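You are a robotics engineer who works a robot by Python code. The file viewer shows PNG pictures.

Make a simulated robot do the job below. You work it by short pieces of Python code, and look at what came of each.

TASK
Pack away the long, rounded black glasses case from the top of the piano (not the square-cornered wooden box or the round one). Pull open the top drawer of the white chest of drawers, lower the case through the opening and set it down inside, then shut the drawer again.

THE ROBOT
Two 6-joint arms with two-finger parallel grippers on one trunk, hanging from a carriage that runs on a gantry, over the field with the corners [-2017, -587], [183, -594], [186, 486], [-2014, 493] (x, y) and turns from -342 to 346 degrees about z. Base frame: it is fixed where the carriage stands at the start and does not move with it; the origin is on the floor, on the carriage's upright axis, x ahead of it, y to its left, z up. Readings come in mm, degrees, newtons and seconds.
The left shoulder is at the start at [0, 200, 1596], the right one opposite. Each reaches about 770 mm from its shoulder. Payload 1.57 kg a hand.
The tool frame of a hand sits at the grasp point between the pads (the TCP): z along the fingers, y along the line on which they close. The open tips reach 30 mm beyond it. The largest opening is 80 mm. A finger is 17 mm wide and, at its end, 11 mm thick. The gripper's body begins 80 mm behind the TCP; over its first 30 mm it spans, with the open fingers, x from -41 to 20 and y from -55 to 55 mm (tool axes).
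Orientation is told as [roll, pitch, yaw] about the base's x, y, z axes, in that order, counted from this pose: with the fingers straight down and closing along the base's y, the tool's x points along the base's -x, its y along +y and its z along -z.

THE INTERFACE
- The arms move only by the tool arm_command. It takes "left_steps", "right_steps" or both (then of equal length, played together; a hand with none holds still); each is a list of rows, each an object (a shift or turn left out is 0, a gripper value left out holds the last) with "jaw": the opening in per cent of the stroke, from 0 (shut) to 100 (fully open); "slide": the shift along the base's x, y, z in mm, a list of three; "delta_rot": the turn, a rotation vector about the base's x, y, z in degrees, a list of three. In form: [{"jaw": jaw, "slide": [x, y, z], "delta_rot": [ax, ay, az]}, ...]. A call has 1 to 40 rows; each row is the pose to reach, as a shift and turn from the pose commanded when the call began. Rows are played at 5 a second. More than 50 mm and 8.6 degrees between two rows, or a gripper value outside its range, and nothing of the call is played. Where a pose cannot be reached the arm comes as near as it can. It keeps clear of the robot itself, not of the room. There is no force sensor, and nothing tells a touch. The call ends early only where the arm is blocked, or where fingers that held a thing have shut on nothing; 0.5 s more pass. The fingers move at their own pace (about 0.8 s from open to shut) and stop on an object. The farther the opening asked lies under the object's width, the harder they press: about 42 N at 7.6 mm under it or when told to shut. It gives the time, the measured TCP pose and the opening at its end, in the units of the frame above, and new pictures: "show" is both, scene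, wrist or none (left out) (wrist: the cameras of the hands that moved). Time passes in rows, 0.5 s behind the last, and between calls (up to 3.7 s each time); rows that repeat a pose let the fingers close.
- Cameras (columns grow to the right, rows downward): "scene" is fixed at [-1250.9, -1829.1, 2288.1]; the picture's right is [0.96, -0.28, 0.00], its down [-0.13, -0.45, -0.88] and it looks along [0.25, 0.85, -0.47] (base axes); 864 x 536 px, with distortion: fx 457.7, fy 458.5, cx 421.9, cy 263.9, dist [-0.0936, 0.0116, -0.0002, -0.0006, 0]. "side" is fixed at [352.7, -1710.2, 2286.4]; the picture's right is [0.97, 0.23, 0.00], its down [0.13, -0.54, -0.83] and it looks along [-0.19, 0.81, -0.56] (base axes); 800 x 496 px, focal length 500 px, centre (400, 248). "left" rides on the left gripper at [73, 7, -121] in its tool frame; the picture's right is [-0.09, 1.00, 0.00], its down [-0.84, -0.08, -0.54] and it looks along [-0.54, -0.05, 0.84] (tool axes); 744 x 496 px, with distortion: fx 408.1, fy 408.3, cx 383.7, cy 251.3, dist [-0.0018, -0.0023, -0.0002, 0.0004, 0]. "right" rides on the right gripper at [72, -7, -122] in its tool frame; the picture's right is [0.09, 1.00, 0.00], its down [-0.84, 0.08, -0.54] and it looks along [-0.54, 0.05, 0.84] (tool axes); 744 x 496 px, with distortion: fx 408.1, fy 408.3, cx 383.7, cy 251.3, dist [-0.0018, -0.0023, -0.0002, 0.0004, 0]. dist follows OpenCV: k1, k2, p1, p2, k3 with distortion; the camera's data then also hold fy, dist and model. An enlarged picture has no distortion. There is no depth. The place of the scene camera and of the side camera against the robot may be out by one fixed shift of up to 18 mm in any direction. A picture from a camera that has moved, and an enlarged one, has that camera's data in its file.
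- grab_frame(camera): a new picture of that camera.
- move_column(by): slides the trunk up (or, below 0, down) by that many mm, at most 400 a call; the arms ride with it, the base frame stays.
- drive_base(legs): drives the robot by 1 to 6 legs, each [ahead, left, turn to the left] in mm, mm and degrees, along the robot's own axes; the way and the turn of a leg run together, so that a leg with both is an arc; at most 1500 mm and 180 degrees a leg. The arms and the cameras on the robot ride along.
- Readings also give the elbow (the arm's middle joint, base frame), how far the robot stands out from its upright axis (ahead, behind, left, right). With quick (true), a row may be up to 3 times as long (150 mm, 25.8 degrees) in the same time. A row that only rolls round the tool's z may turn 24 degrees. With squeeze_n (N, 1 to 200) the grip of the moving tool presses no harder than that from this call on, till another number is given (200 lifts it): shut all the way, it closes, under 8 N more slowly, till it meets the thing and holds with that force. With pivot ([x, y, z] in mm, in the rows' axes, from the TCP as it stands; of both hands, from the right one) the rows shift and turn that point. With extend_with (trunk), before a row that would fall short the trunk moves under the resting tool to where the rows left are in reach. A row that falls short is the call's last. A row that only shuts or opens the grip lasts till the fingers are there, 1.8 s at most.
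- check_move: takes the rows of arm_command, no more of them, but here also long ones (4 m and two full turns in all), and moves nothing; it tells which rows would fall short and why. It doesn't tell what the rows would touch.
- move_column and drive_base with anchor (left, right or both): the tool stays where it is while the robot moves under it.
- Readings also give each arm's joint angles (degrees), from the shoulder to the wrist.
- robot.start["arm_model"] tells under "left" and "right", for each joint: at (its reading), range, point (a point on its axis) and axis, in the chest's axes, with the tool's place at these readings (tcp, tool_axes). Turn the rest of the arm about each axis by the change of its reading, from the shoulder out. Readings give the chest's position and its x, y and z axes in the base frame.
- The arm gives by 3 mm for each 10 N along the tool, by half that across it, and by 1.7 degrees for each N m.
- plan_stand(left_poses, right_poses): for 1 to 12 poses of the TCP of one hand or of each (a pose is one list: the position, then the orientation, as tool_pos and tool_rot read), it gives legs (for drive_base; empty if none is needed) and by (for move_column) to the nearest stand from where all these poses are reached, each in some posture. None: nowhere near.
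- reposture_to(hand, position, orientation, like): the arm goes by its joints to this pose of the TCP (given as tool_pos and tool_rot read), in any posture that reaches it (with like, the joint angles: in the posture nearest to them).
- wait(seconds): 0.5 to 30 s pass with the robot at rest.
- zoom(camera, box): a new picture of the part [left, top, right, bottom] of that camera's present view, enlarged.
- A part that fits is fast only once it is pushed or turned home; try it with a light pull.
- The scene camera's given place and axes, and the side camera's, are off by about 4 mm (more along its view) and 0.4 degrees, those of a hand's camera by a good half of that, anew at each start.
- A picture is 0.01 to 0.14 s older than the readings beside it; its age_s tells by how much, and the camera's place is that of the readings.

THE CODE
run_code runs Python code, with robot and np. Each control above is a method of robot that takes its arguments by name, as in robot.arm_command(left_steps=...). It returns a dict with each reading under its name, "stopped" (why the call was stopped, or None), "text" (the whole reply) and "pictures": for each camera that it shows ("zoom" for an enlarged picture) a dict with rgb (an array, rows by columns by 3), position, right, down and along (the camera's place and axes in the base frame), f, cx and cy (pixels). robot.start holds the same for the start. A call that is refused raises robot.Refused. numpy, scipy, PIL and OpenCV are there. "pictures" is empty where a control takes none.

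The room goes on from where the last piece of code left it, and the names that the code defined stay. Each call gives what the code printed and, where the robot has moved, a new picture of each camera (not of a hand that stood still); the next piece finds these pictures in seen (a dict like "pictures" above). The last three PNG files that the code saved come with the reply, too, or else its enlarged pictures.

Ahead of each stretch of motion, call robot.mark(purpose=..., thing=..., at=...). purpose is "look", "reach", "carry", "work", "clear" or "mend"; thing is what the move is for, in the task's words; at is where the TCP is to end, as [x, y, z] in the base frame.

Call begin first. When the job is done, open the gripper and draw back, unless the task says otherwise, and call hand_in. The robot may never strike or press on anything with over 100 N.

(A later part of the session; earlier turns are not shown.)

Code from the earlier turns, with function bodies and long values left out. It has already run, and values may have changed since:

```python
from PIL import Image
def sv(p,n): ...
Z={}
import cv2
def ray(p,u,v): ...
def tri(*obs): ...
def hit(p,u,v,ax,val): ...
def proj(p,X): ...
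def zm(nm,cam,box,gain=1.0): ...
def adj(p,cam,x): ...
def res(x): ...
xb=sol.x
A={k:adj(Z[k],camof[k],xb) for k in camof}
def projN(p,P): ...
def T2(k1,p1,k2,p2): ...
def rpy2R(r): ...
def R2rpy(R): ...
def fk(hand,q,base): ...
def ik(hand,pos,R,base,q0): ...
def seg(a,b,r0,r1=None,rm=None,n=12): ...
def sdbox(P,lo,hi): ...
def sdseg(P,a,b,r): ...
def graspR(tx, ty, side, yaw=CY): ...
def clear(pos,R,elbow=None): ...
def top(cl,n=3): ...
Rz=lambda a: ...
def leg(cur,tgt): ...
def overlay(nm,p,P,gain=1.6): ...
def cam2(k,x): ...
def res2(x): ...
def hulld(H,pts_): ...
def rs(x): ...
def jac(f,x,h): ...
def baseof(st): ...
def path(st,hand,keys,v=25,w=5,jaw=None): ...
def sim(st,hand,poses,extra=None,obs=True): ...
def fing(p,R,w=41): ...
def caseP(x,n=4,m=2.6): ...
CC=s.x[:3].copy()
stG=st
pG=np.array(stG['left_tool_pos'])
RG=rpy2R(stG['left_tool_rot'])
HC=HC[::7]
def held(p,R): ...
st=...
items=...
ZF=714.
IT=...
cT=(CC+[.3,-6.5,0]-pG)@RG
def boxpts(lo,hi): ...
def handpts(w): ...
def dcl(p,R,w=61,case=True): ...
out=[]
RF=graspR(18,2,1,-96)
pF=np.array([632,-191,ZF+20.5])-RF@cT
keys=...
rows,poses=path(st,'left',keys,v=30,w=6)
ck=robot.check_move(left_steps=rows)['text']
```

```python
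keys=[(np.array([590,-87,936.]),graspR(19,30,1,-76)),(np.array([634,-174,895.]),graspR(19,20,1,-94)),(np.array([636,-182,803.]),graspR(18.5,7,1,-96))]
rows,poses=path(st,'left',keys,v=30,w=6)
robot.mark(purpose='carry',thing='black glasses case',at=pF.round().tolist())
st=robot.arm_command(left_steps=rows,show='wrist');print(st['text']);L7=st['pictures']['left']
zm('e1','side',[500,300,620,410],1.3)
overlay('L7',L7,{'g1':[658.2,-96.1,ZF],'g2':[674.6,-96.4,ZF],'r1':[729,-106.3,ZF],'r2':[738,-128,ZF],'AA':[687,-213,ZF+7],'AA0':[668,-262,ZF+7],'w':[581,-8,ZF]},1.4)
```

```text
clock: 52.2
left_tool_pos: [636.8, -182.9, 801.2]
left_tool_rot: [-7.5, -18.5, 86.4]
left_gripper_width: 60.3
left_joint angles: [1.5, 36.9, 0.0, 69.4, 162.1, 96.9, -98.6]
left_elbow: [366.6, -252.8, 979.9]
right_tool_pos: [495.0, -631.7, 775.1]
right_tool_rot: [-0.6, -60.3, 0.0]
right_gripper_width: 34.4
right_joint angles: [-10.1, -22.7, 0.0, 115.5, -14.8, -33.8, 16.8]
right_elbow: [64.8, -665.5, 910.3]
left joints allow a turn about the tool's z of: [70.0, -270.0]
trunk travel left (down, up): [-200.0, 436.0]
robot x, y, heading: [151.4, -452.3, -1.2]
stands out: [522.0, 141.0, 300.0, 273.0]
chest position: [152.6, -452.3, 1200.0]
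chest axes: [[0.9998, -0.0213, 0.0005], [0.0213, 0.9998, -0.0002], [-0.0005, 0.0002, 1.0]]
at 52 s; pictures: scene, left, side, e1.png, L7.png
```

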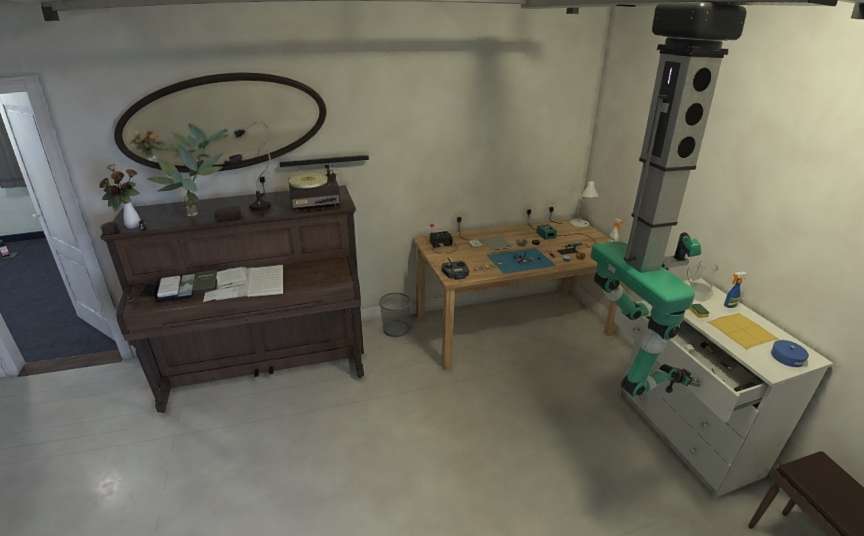

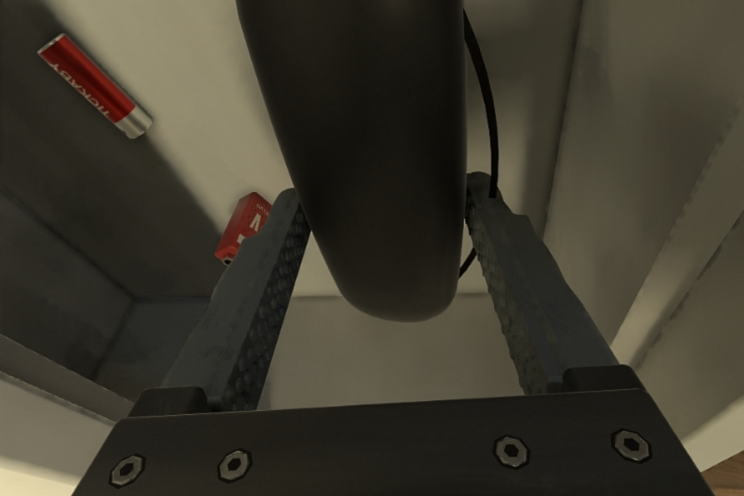

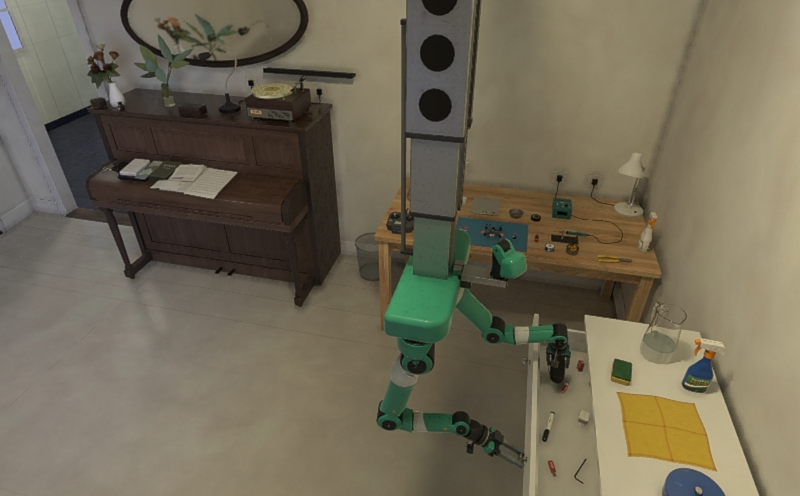

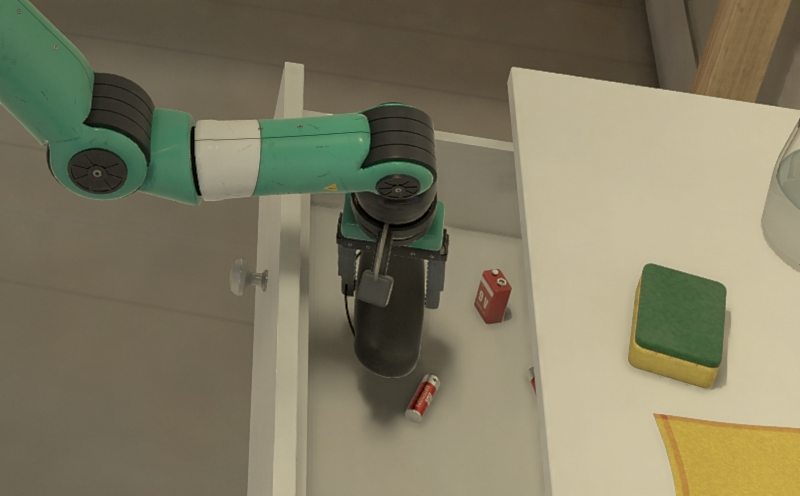

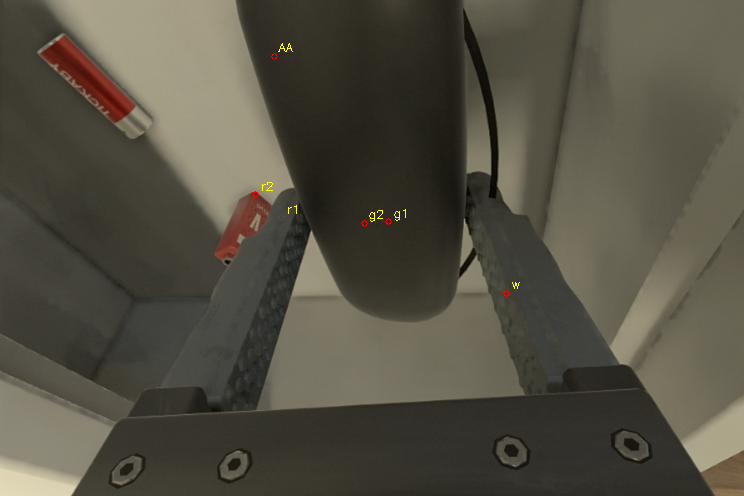

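```python
print(tri((L7,254,192),(A['d3'],478,313)),tri((L7,241,197),(A['d3'],499,310)),hit(L7,563,130,2,ZF))
rows,poses=path(st,'left',[(pF+[0,-1,12],graspR(18,3,1,-96)),(pF+[-0.5,0,-1],RF)],v=10,w=4)
print([dcl(p,R)[0] for p,R in poses])
st=robot.arm_command(left_steps=rows,show='wrist');print(st['text']);L8=st['pictures']['left']
zm('e2','side',[515,330,605,405],1.3)
```

```text
(array([ 737.6, -130.1,  714.8]), [0.5, 0.5]) (array([ 754.4, -119. ,  708.4]), [2.0, 2.0]) [ 560.3 -154.4  714. ]
[('front', 21), ('front', 19), ('front', 16), ('front', 12), ('front', 12), ('AA', 12), ('AA', 11)]
clock: 54.1
left_tool_pos: [631.6, -180.2, 754.5]
left_tool_rot: [-2.4, -17.5, 84.9]
left_gripper_width: 60.3
left_joint angles: [2.0, 40.7, 0.0, 51.3, 162.8, 87.8, -96.2]
left_elbow: [377.9, -251.3, 992.6]
right_tool_pos: [494.6, -631.7, 775.1]
right_tool_rot: [-0.6, -60.3, 0.0]
right_gripper_width: 34.4
right_joint angles: [-10.0, -22.8, 0.0, 115.6, -14.7, -33.7, 16.6]
right_elbow: [64.8, -665.5, 910.3]
left joints allow a turn about the tool's z of: [70.0, -260.0]
trunk travel left (down, up): [-200.0, 436.0]
robot x, y, heading: [151.4, -452.3, -1.2]
stands out: [518.0, 142.0, 302.0, 273.0]
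chest position: [152.5, -452.3, 1200.1]
chest axes: [[0.9998, -0.0212, 0.0004], [0.0212, 0.9998, -0.0002], [-0.0004, 0.0002, 1.0]]
at 54 s; pictures: scene, left, side, e2.png
```

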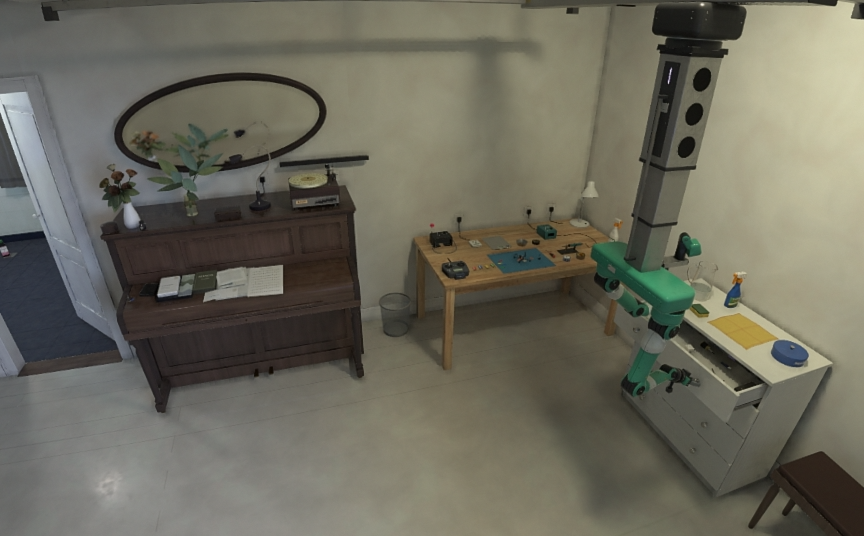

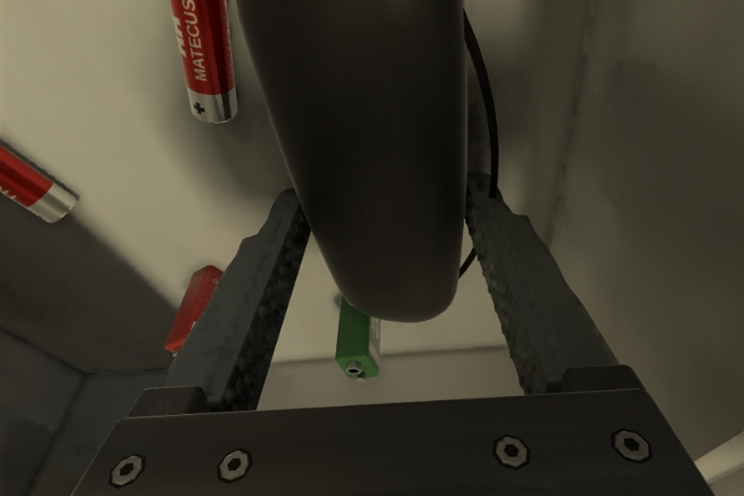

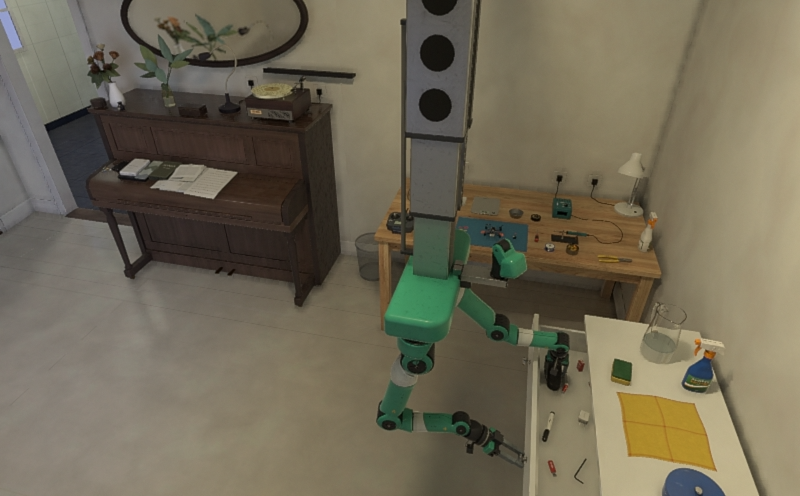

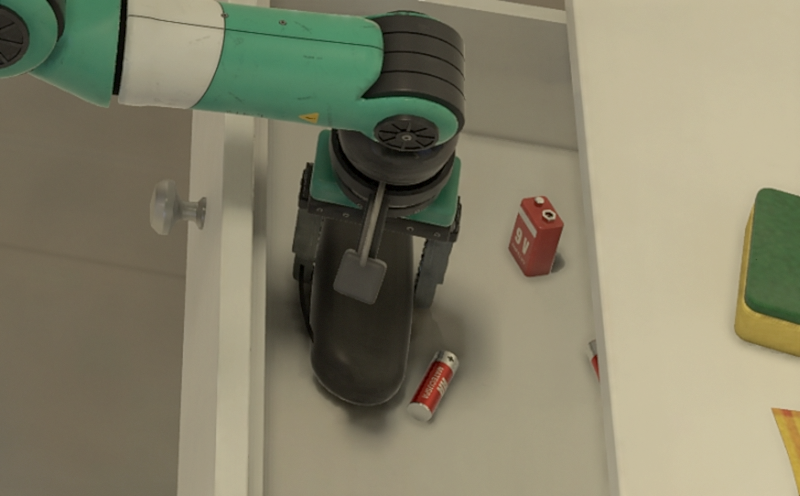

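```python
print(tri((L7,254,192),(L8,208,265)),tri((L8,208,265),(A['d3'],478,313)))
pc=np.array(st['left_tool_pos']);Rc=rpy2R(st['left_tool_rot']);W=HC@Rc.T+pc;print('case low',W[:,2].min(), 'fk',fk('left',st['left_joint angles'],baseof(st))[0],fk('left',stG['left_joint angles'],baseof(stG))[0])
p=adj(zm('e3','side',[540,365,580,400],1.6),'side',xb)
im=np.array(Image.open('e3.png'));H=cv2.convexHull(projN(p,W).astype('int32'));cv2.polylines(im,[H],True,(255,0,0))
Wf=W.copy();Wf[:,2]=ZF;cv2.polylines(im,[cv2.convexHull(projN(p,Wf).astype('int32'))],True,(0,0,255));Image.fromarray(im).save('e3.png')
zm('e4','left',[130,0,560,390],1.8)
```

```text
(array([ 734. , -134.4,  719. ]), [0.1, 0.1]) (array([ 737.7, -129.8,  715.1]), [0.0, 0.0])
case low 715.963671705533 fk [ 630.71841709 -179.66138482  752.76389232] [-2092.69147011  1073.68734868  1272.00057246]
at 54 s; pictures: e3.png, e4.png
```

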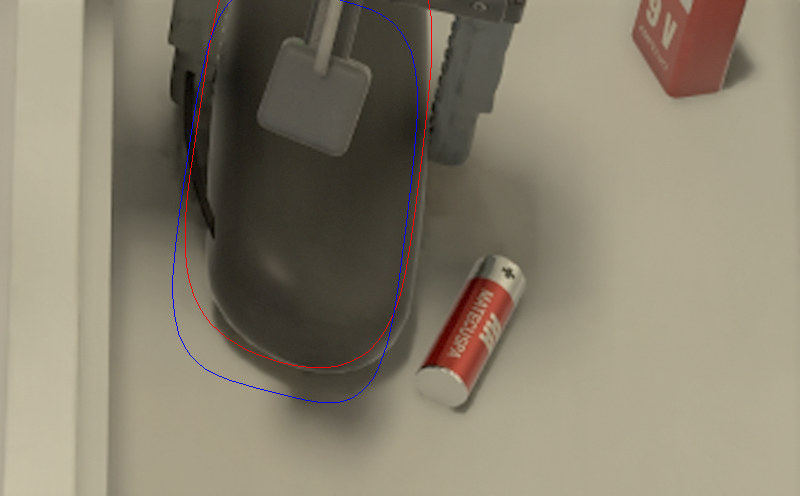

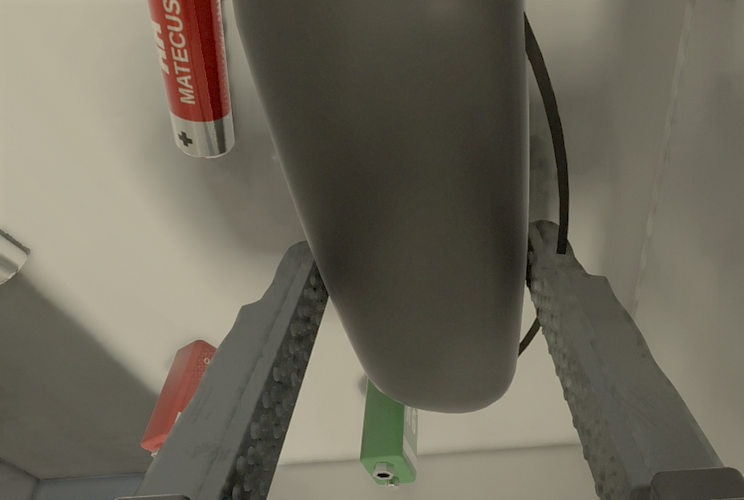

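```python
keys=[(pc+[2,-2,35],graspR(18,5,1,-96)),(pc+[2,-2,125],graspR(19,19,1,-95)),(np.array([585,-180,955.]),graspR(19,42,1,-92))]
rows,poses=path(st,'left',keys,v=28,w=6,jaw=90)
sim(st,'left',poses,lambda p,R:dcl(p,R,72,False),obs=False)
rows=[{'slide':[0,0,-2.]},{'slide':[0,0,-2.],'jaw':90}]+rows
ck=robot.check_move(left_steps=rows)['text'];print(ck)
if ck.startswith('every'):
    robot.mark(purpose='clear',thing='black glasses case',at=[585,-180,955])
    st=robot.arm_command(left_steps=rows,show='wrist');print(st['text'])
    zm('e5','side',[515,315,615,405],1.3)
```

```text
[ 633. -181.  766.] [  2.  40.   0.  56. 163.  91. -97.] 0.0 [ 377. -250.  990.] [('front', 11), ('AA', 26), ('top', 59), ('red', 67)]
[ 634. -182.  784.] [  2.  39.   0.  62. 163.  94. -98.] 0.0 [ 373. -251.  985.] [('front', 12), ('AA', 38), ('top', 58), ('green', 71)]
[ 634. -182.  806.] [  2.  37.   0.  70. 163.  98. -99.] 0.0 [ 367. -251.  979.] [('front', 16), ('AA', 58), ('top', 59), ('green', 76)]
[ 634. -182.  832.] [   2.   36.    0.   79.  162.  102. -100.] 0.0 [ 361. -251.  974.] [('front', 19), ('top', 56), ('AA', 85), ('green', 89)]
[ 634. -182.  859.] [   2.   34.    0.   88.  162.  105. -100.] 0.0 [ 355. -251.  969.] [('front', 25), ('top', 48), ('green', 105), ('AA', 114)]
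[ 633. -182.  884.] [   2.   33.    0.   95.  162.  106. -100.] 0.0 [ 350. -251.  964.] [('front', 34), ('top', 46), ('green', 119), ('AA', 140)]
[ 628. -182.  905.] [   2.   31.    0.  103.  162.  107. -100.] 0.0 [ 341. -251.  957.] [('front', 40), ('top', 53), ('green', 135), ('side', 155)]
[ 617. -181.  923.] [   2.   28.    0.  112.  162.  108. -100.] 0.0 [ 329. -251.  948.] [('front', 42), ('top', 73), ('green', 150), ('side', 159)]
[ 604. -181.  938.] [  2.  25.   0. 120. 162. 108. -99.] 0.0 [ 315. -251.  940.] [('front', 42), ('top', 95), ('side', 162), ('green', 164)]
[ 593. -180.  948.] [  2.  22.   0. 126. 162. 107. -98.] 0.0 [ 302. -251.  932.] [('front', 43), ('top', 114), ('side', 165), ('green', 175)]
[ 585. -180.  955.] [  2.  20.   0. 129. 162. 106. -97.] 0.0 [ 292. -251.  927.] [('front', 45), ('top', 126), ('side', 168), ('green', 182)]
every row is in reach
clock: 57.4
left_tool_pos: [583.8, -179.9, 953.4]
left_tool_rot: [-43.3, -14.7, 100.9]
left_gripper_width: 72.1
left_joint angles: [1.8, 19.5, 0.0, 129.6, 161.7, 105.8, -97.6]
left_elbow: [292.8, -250.4, 925.3]
right_tool_pos: [494.6, -631.7, 775.1]
right_tool_rot: [-0.5, -60.2, -0.1]
right_gripper_width: 34.4
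right_joint angles: [-10.0, -22.8, 0.0, 115.6, -14.6, -33.8, 16.6]
right_elbow: [64.8, -665.5, 910.3]
left joints allow a turn about the tool's z of: [70.0, -270.0]
trunk travel left (down, up): [-200.0, 436.0]
robot x, y, heading: [151.4, -452.3, -1.2]
stands out: [481.0, 142.0, 299.0, 273.0]
chest position: [152.5, -452.4, 1200.0]
chest axes: [[0.9998, -0.0212, 0.0004], [0.0212, 0.9998, -0.0003], [-0.0004, 0.0003, 1.0]]
at 57 s; pictures: scene, left, side, e5.png
```

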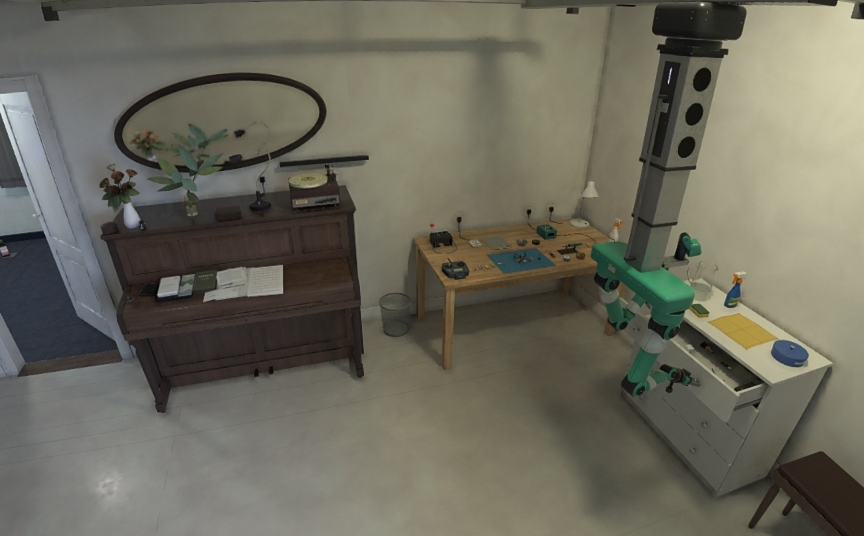

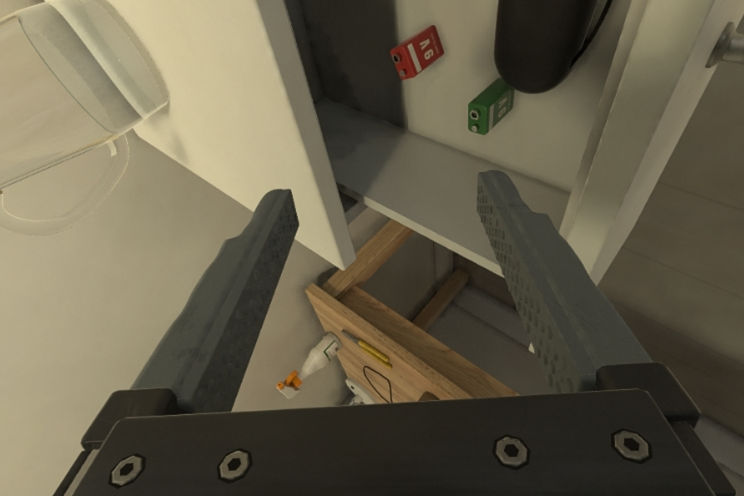

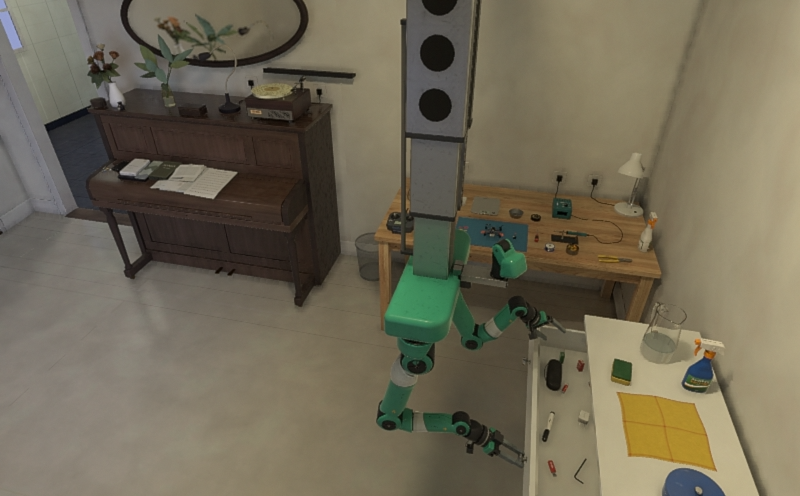

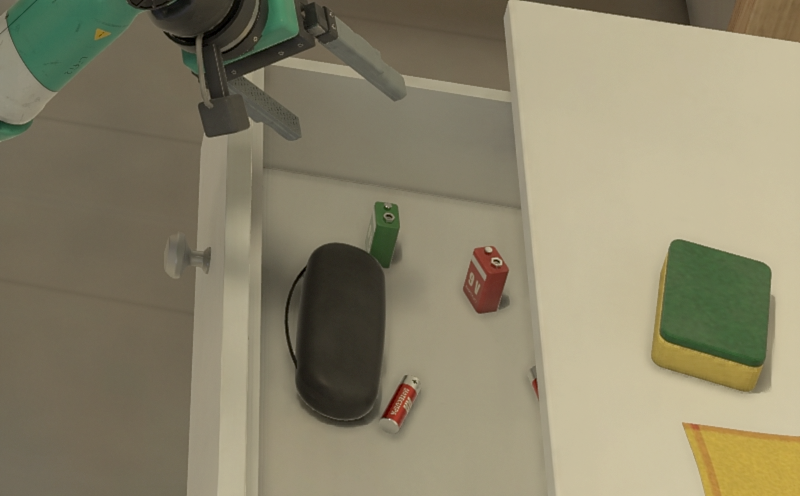

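```python
n=19;u=np.arange(1,n+1)/n;sN=3*u**2-2*u**3
rows=[{'slide':[round(222*k,2),round(-0.8*k,2),0]} for k in sN]
ck=robot.check_move(right_steps=rows)['text'];print(ck)
if ck.startswith('every'):
    robot.mark(purpose='work',thing='top drawer',at=[713,-632,775])
    st=robot.arm_command(right_steps=rows,show='wrist');print(st['text'])
    zm('h2','side',[565,355,605,385]);zm('l2','scene',[690,340,790,420])
    Image.fromarray(np.vstack([Z['h']['rgb'][150:400],Z['h2']['rgb'][150:400]]).astype('uint8')).save('cmp.png')
```

```text
every row is in reach
clock: 61.7
left_tool_pos: [581.1, -182.2, 952.4]
left_tool_rot: [-43.3, -14.7, 100.8]
left_gripper_width: 72.1
left_joint angles: [1.8, 19.5, 0.0, 129.6, 161.6, 105.9, -97.7]
left_elbow: [292.8, -250.4, 925.3]
right_tool_pos: [710.2, -631.5, 775.3]
right_tool_rot: [-0.3, -60.1, 0.1]
right_gripper_width: 34.4
right_joint angles: [-4.6, 19.9, 0.0, 68.6, -6.7, -28.6, 7.6]
right_elbow: [282.2, -643.5, 926.5]
right joints allow a turn about the tool's z of: [160.0, -180.0]
trunk travel left (down, up): [-200.0, 436.0]
robot x, y, heading: [151.3, -452.3, -1.2]
stands out: [592.0, 94.0, 299.0, 268.0]
chest position: [152.1, -453.9, 1201.2]
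chest axes: [[0.9998, -0.0213, -0.0009], [0.0213, 0.9998, -0.0004], [0.0009, 0.0004, 1.0]]
at 62 s; pictures: scene, right, side, h2.png, l2.png, cmp.png
```

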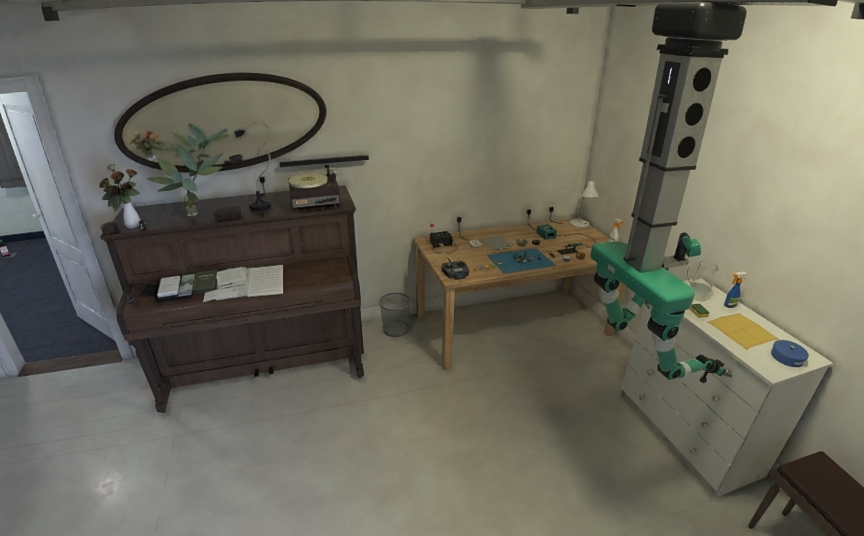

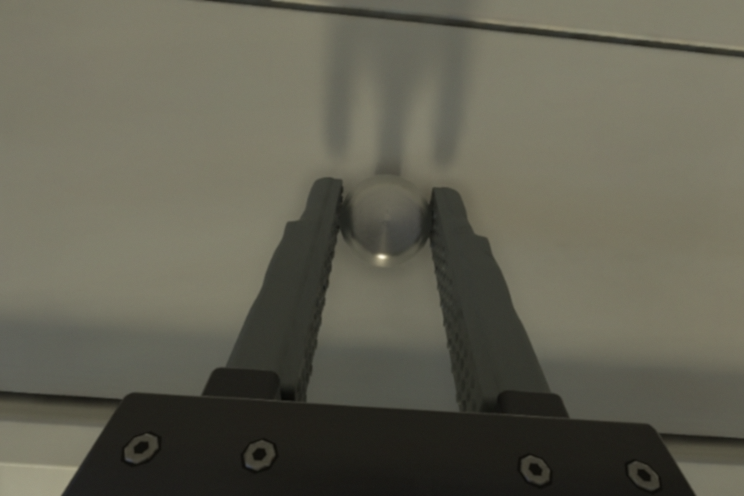

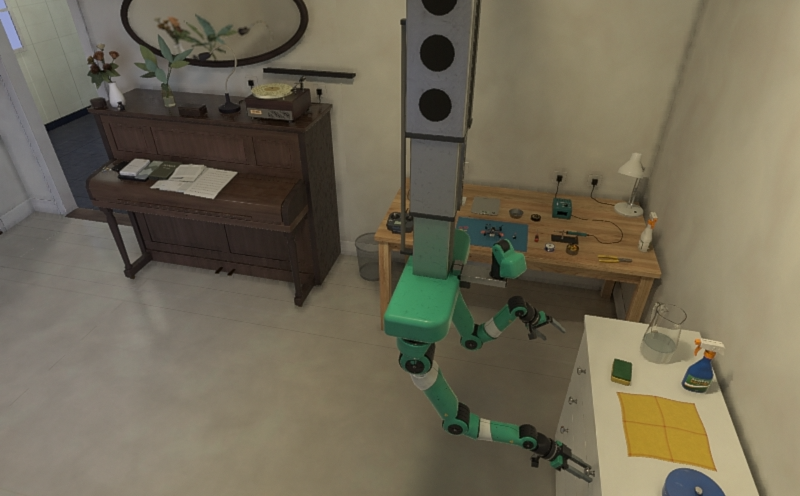

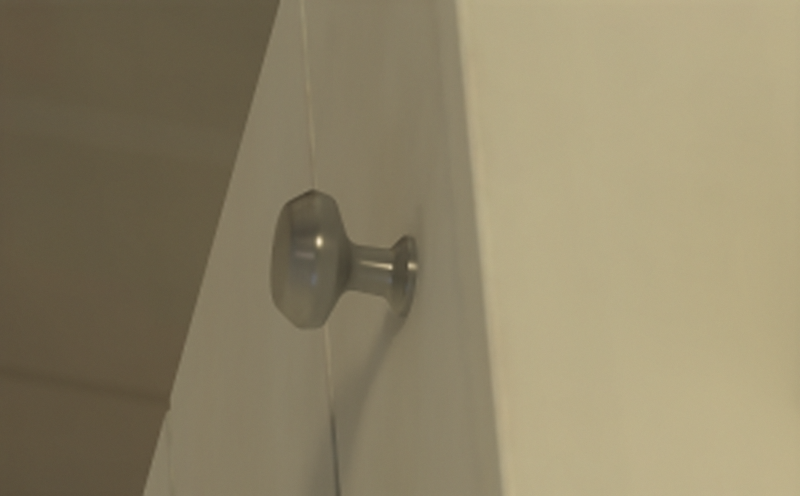

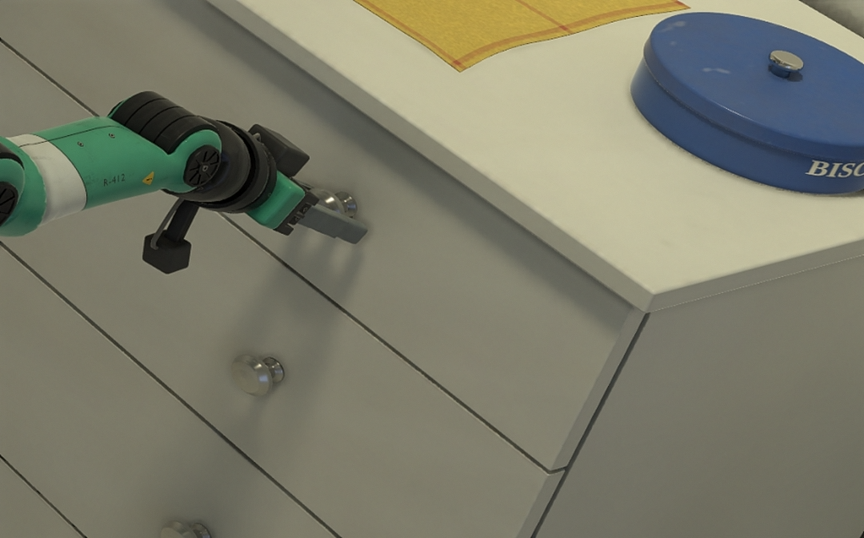

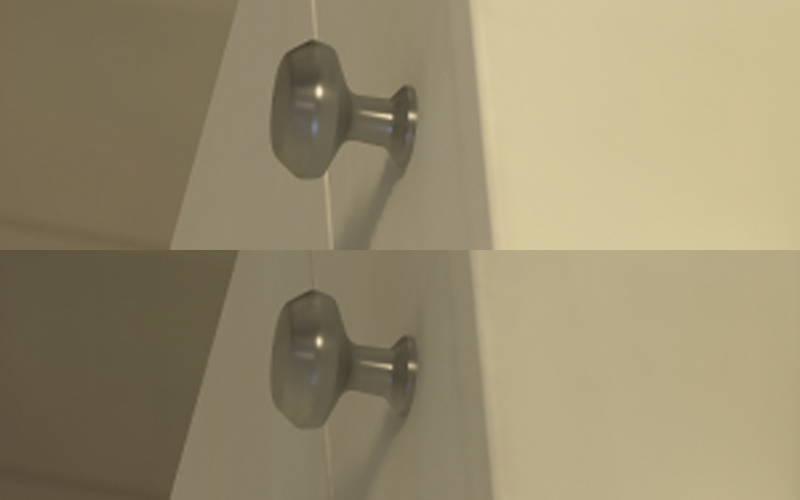

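```python
robot.mark(purpose='clear',thing='top drawer',at=[590,-632,790])
rows=[{'jaw':100}]+[{'jaw':100,'slide':[-120*k,0,15*k]} for k in(.1,.3,.6,.87,1)]
st=robot.arm_command(right_steps=rows,show='wrist');print(st['text'])
zm('h3','side',[565,355,605,385]);zm('a2','scene',[90,160,270,260]);zm('c2','scene',[610,250,850,500])
```

```text
clock: 64.1
left_tool_pos: [583.8, -180.2, 952.7]
left_tool_rot: [-43.3, -14.7, 100.8]
left_gripper_width: 72.1
left_joint angles: [1.8, 19.5, 0.0, 129.6, 161.6, 105.9, -97.7]
left_elbow: [292.8, -250.4, 925.3]
right_tool_pos: [594.8, -632.4, 790.0]
right_tool_rot: [-0.3, -60.1, 0.5]
right_gripper_width: 79.7
right_joint angles: [-5.8, -3.7, 0.0, 103.3, -6.0, -39.8, 6.7]
right_elbow: [161.5, -650.1, 894.9]
right joints allow a turn about the tool's z of: [160.0, -180.0]
trunk travel left (down, up): [-200.0, 436.0]
robot x, y, heading: [151.4, -452.3, -1.2]
stands out: [480.0, 94.0, 300.0, 269.0]
chest position: [152.6, -452.2, 1200.8]
chest axes: [[0.9998, -0.0212, 0.0], [0.0212, 0.9998, 0.0], [0.0, 0.0, 1.0]]
at 64 s; pictures: scene, right, side, h3.png, a2.png, c2.png
```

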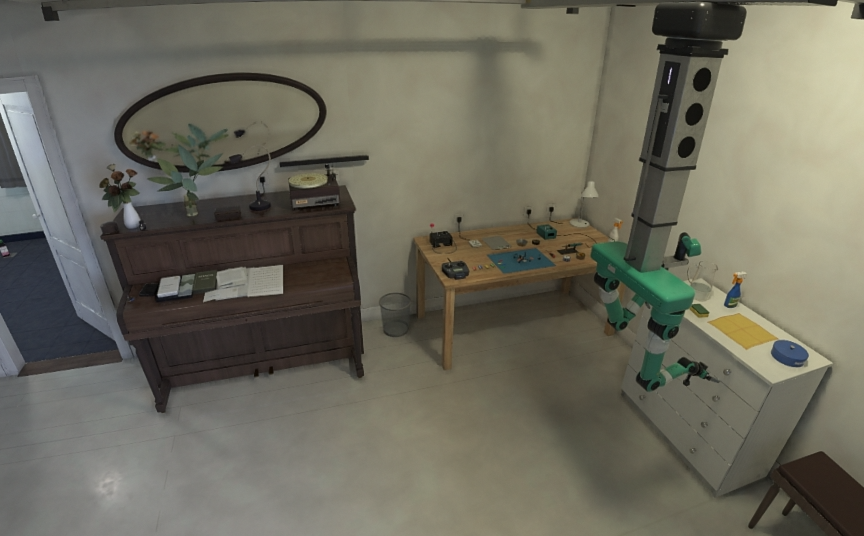

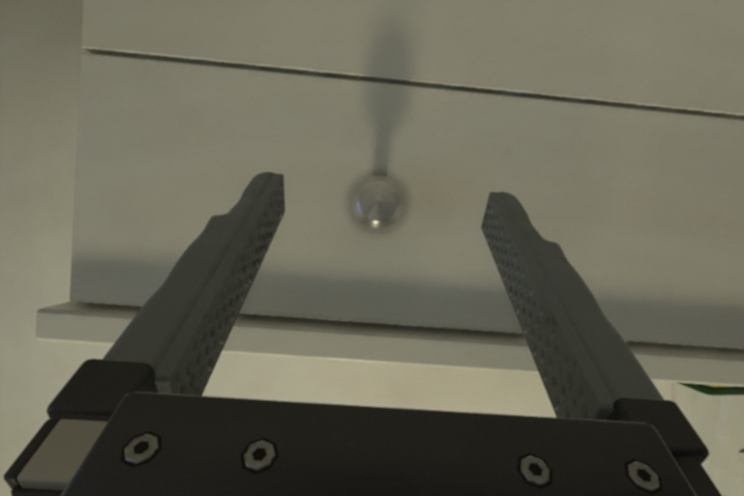

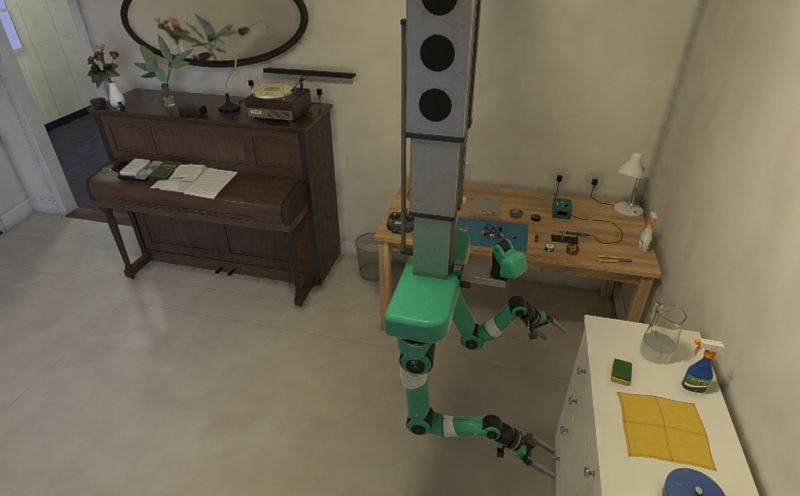

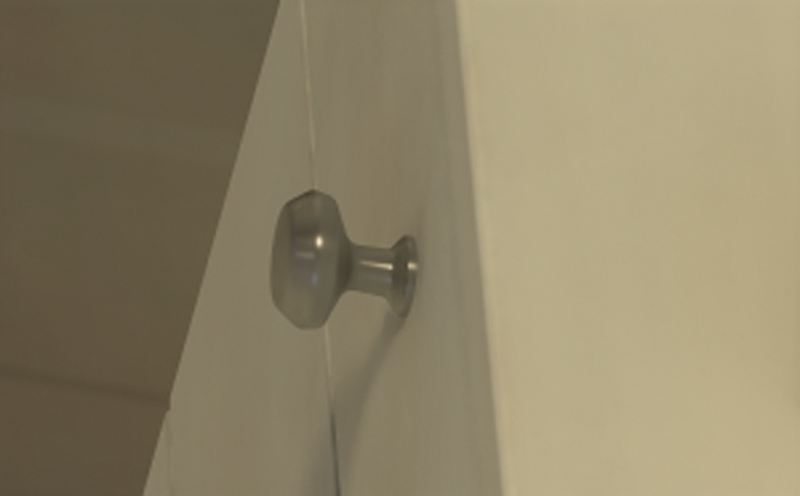

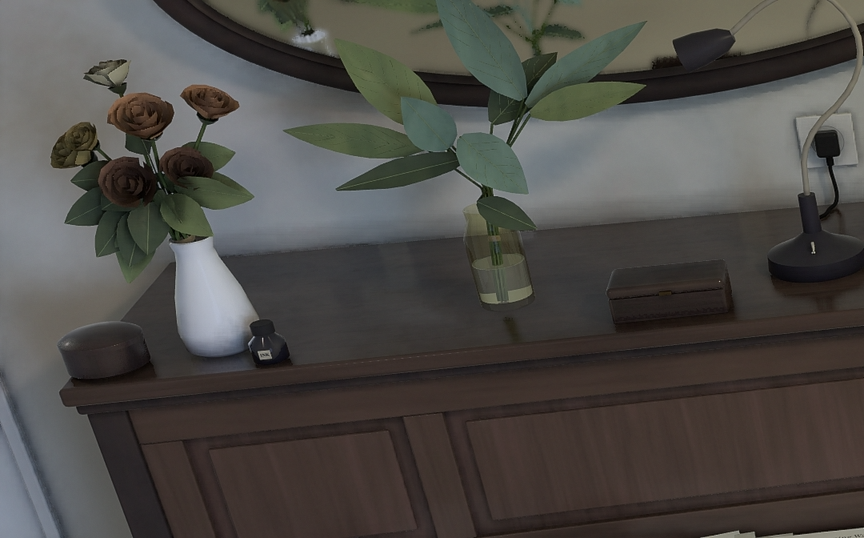

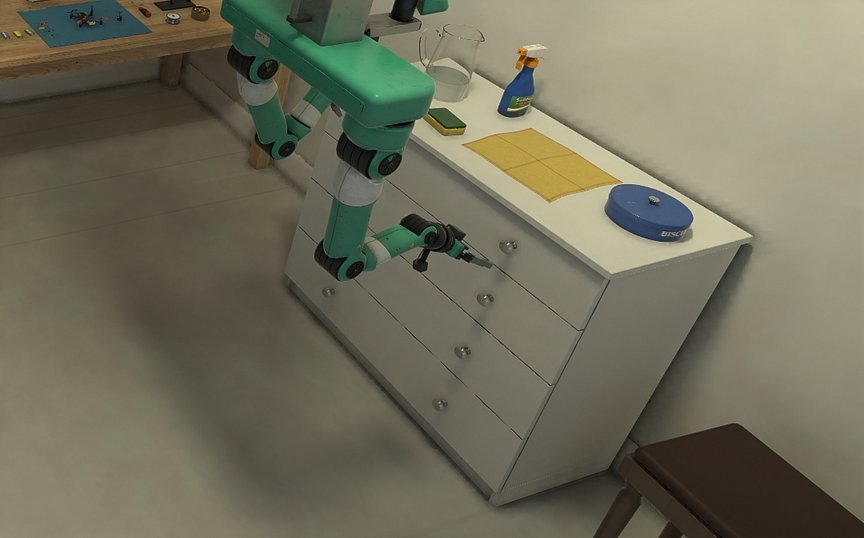

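Request:
hand_in()

```text
Handed in.
```

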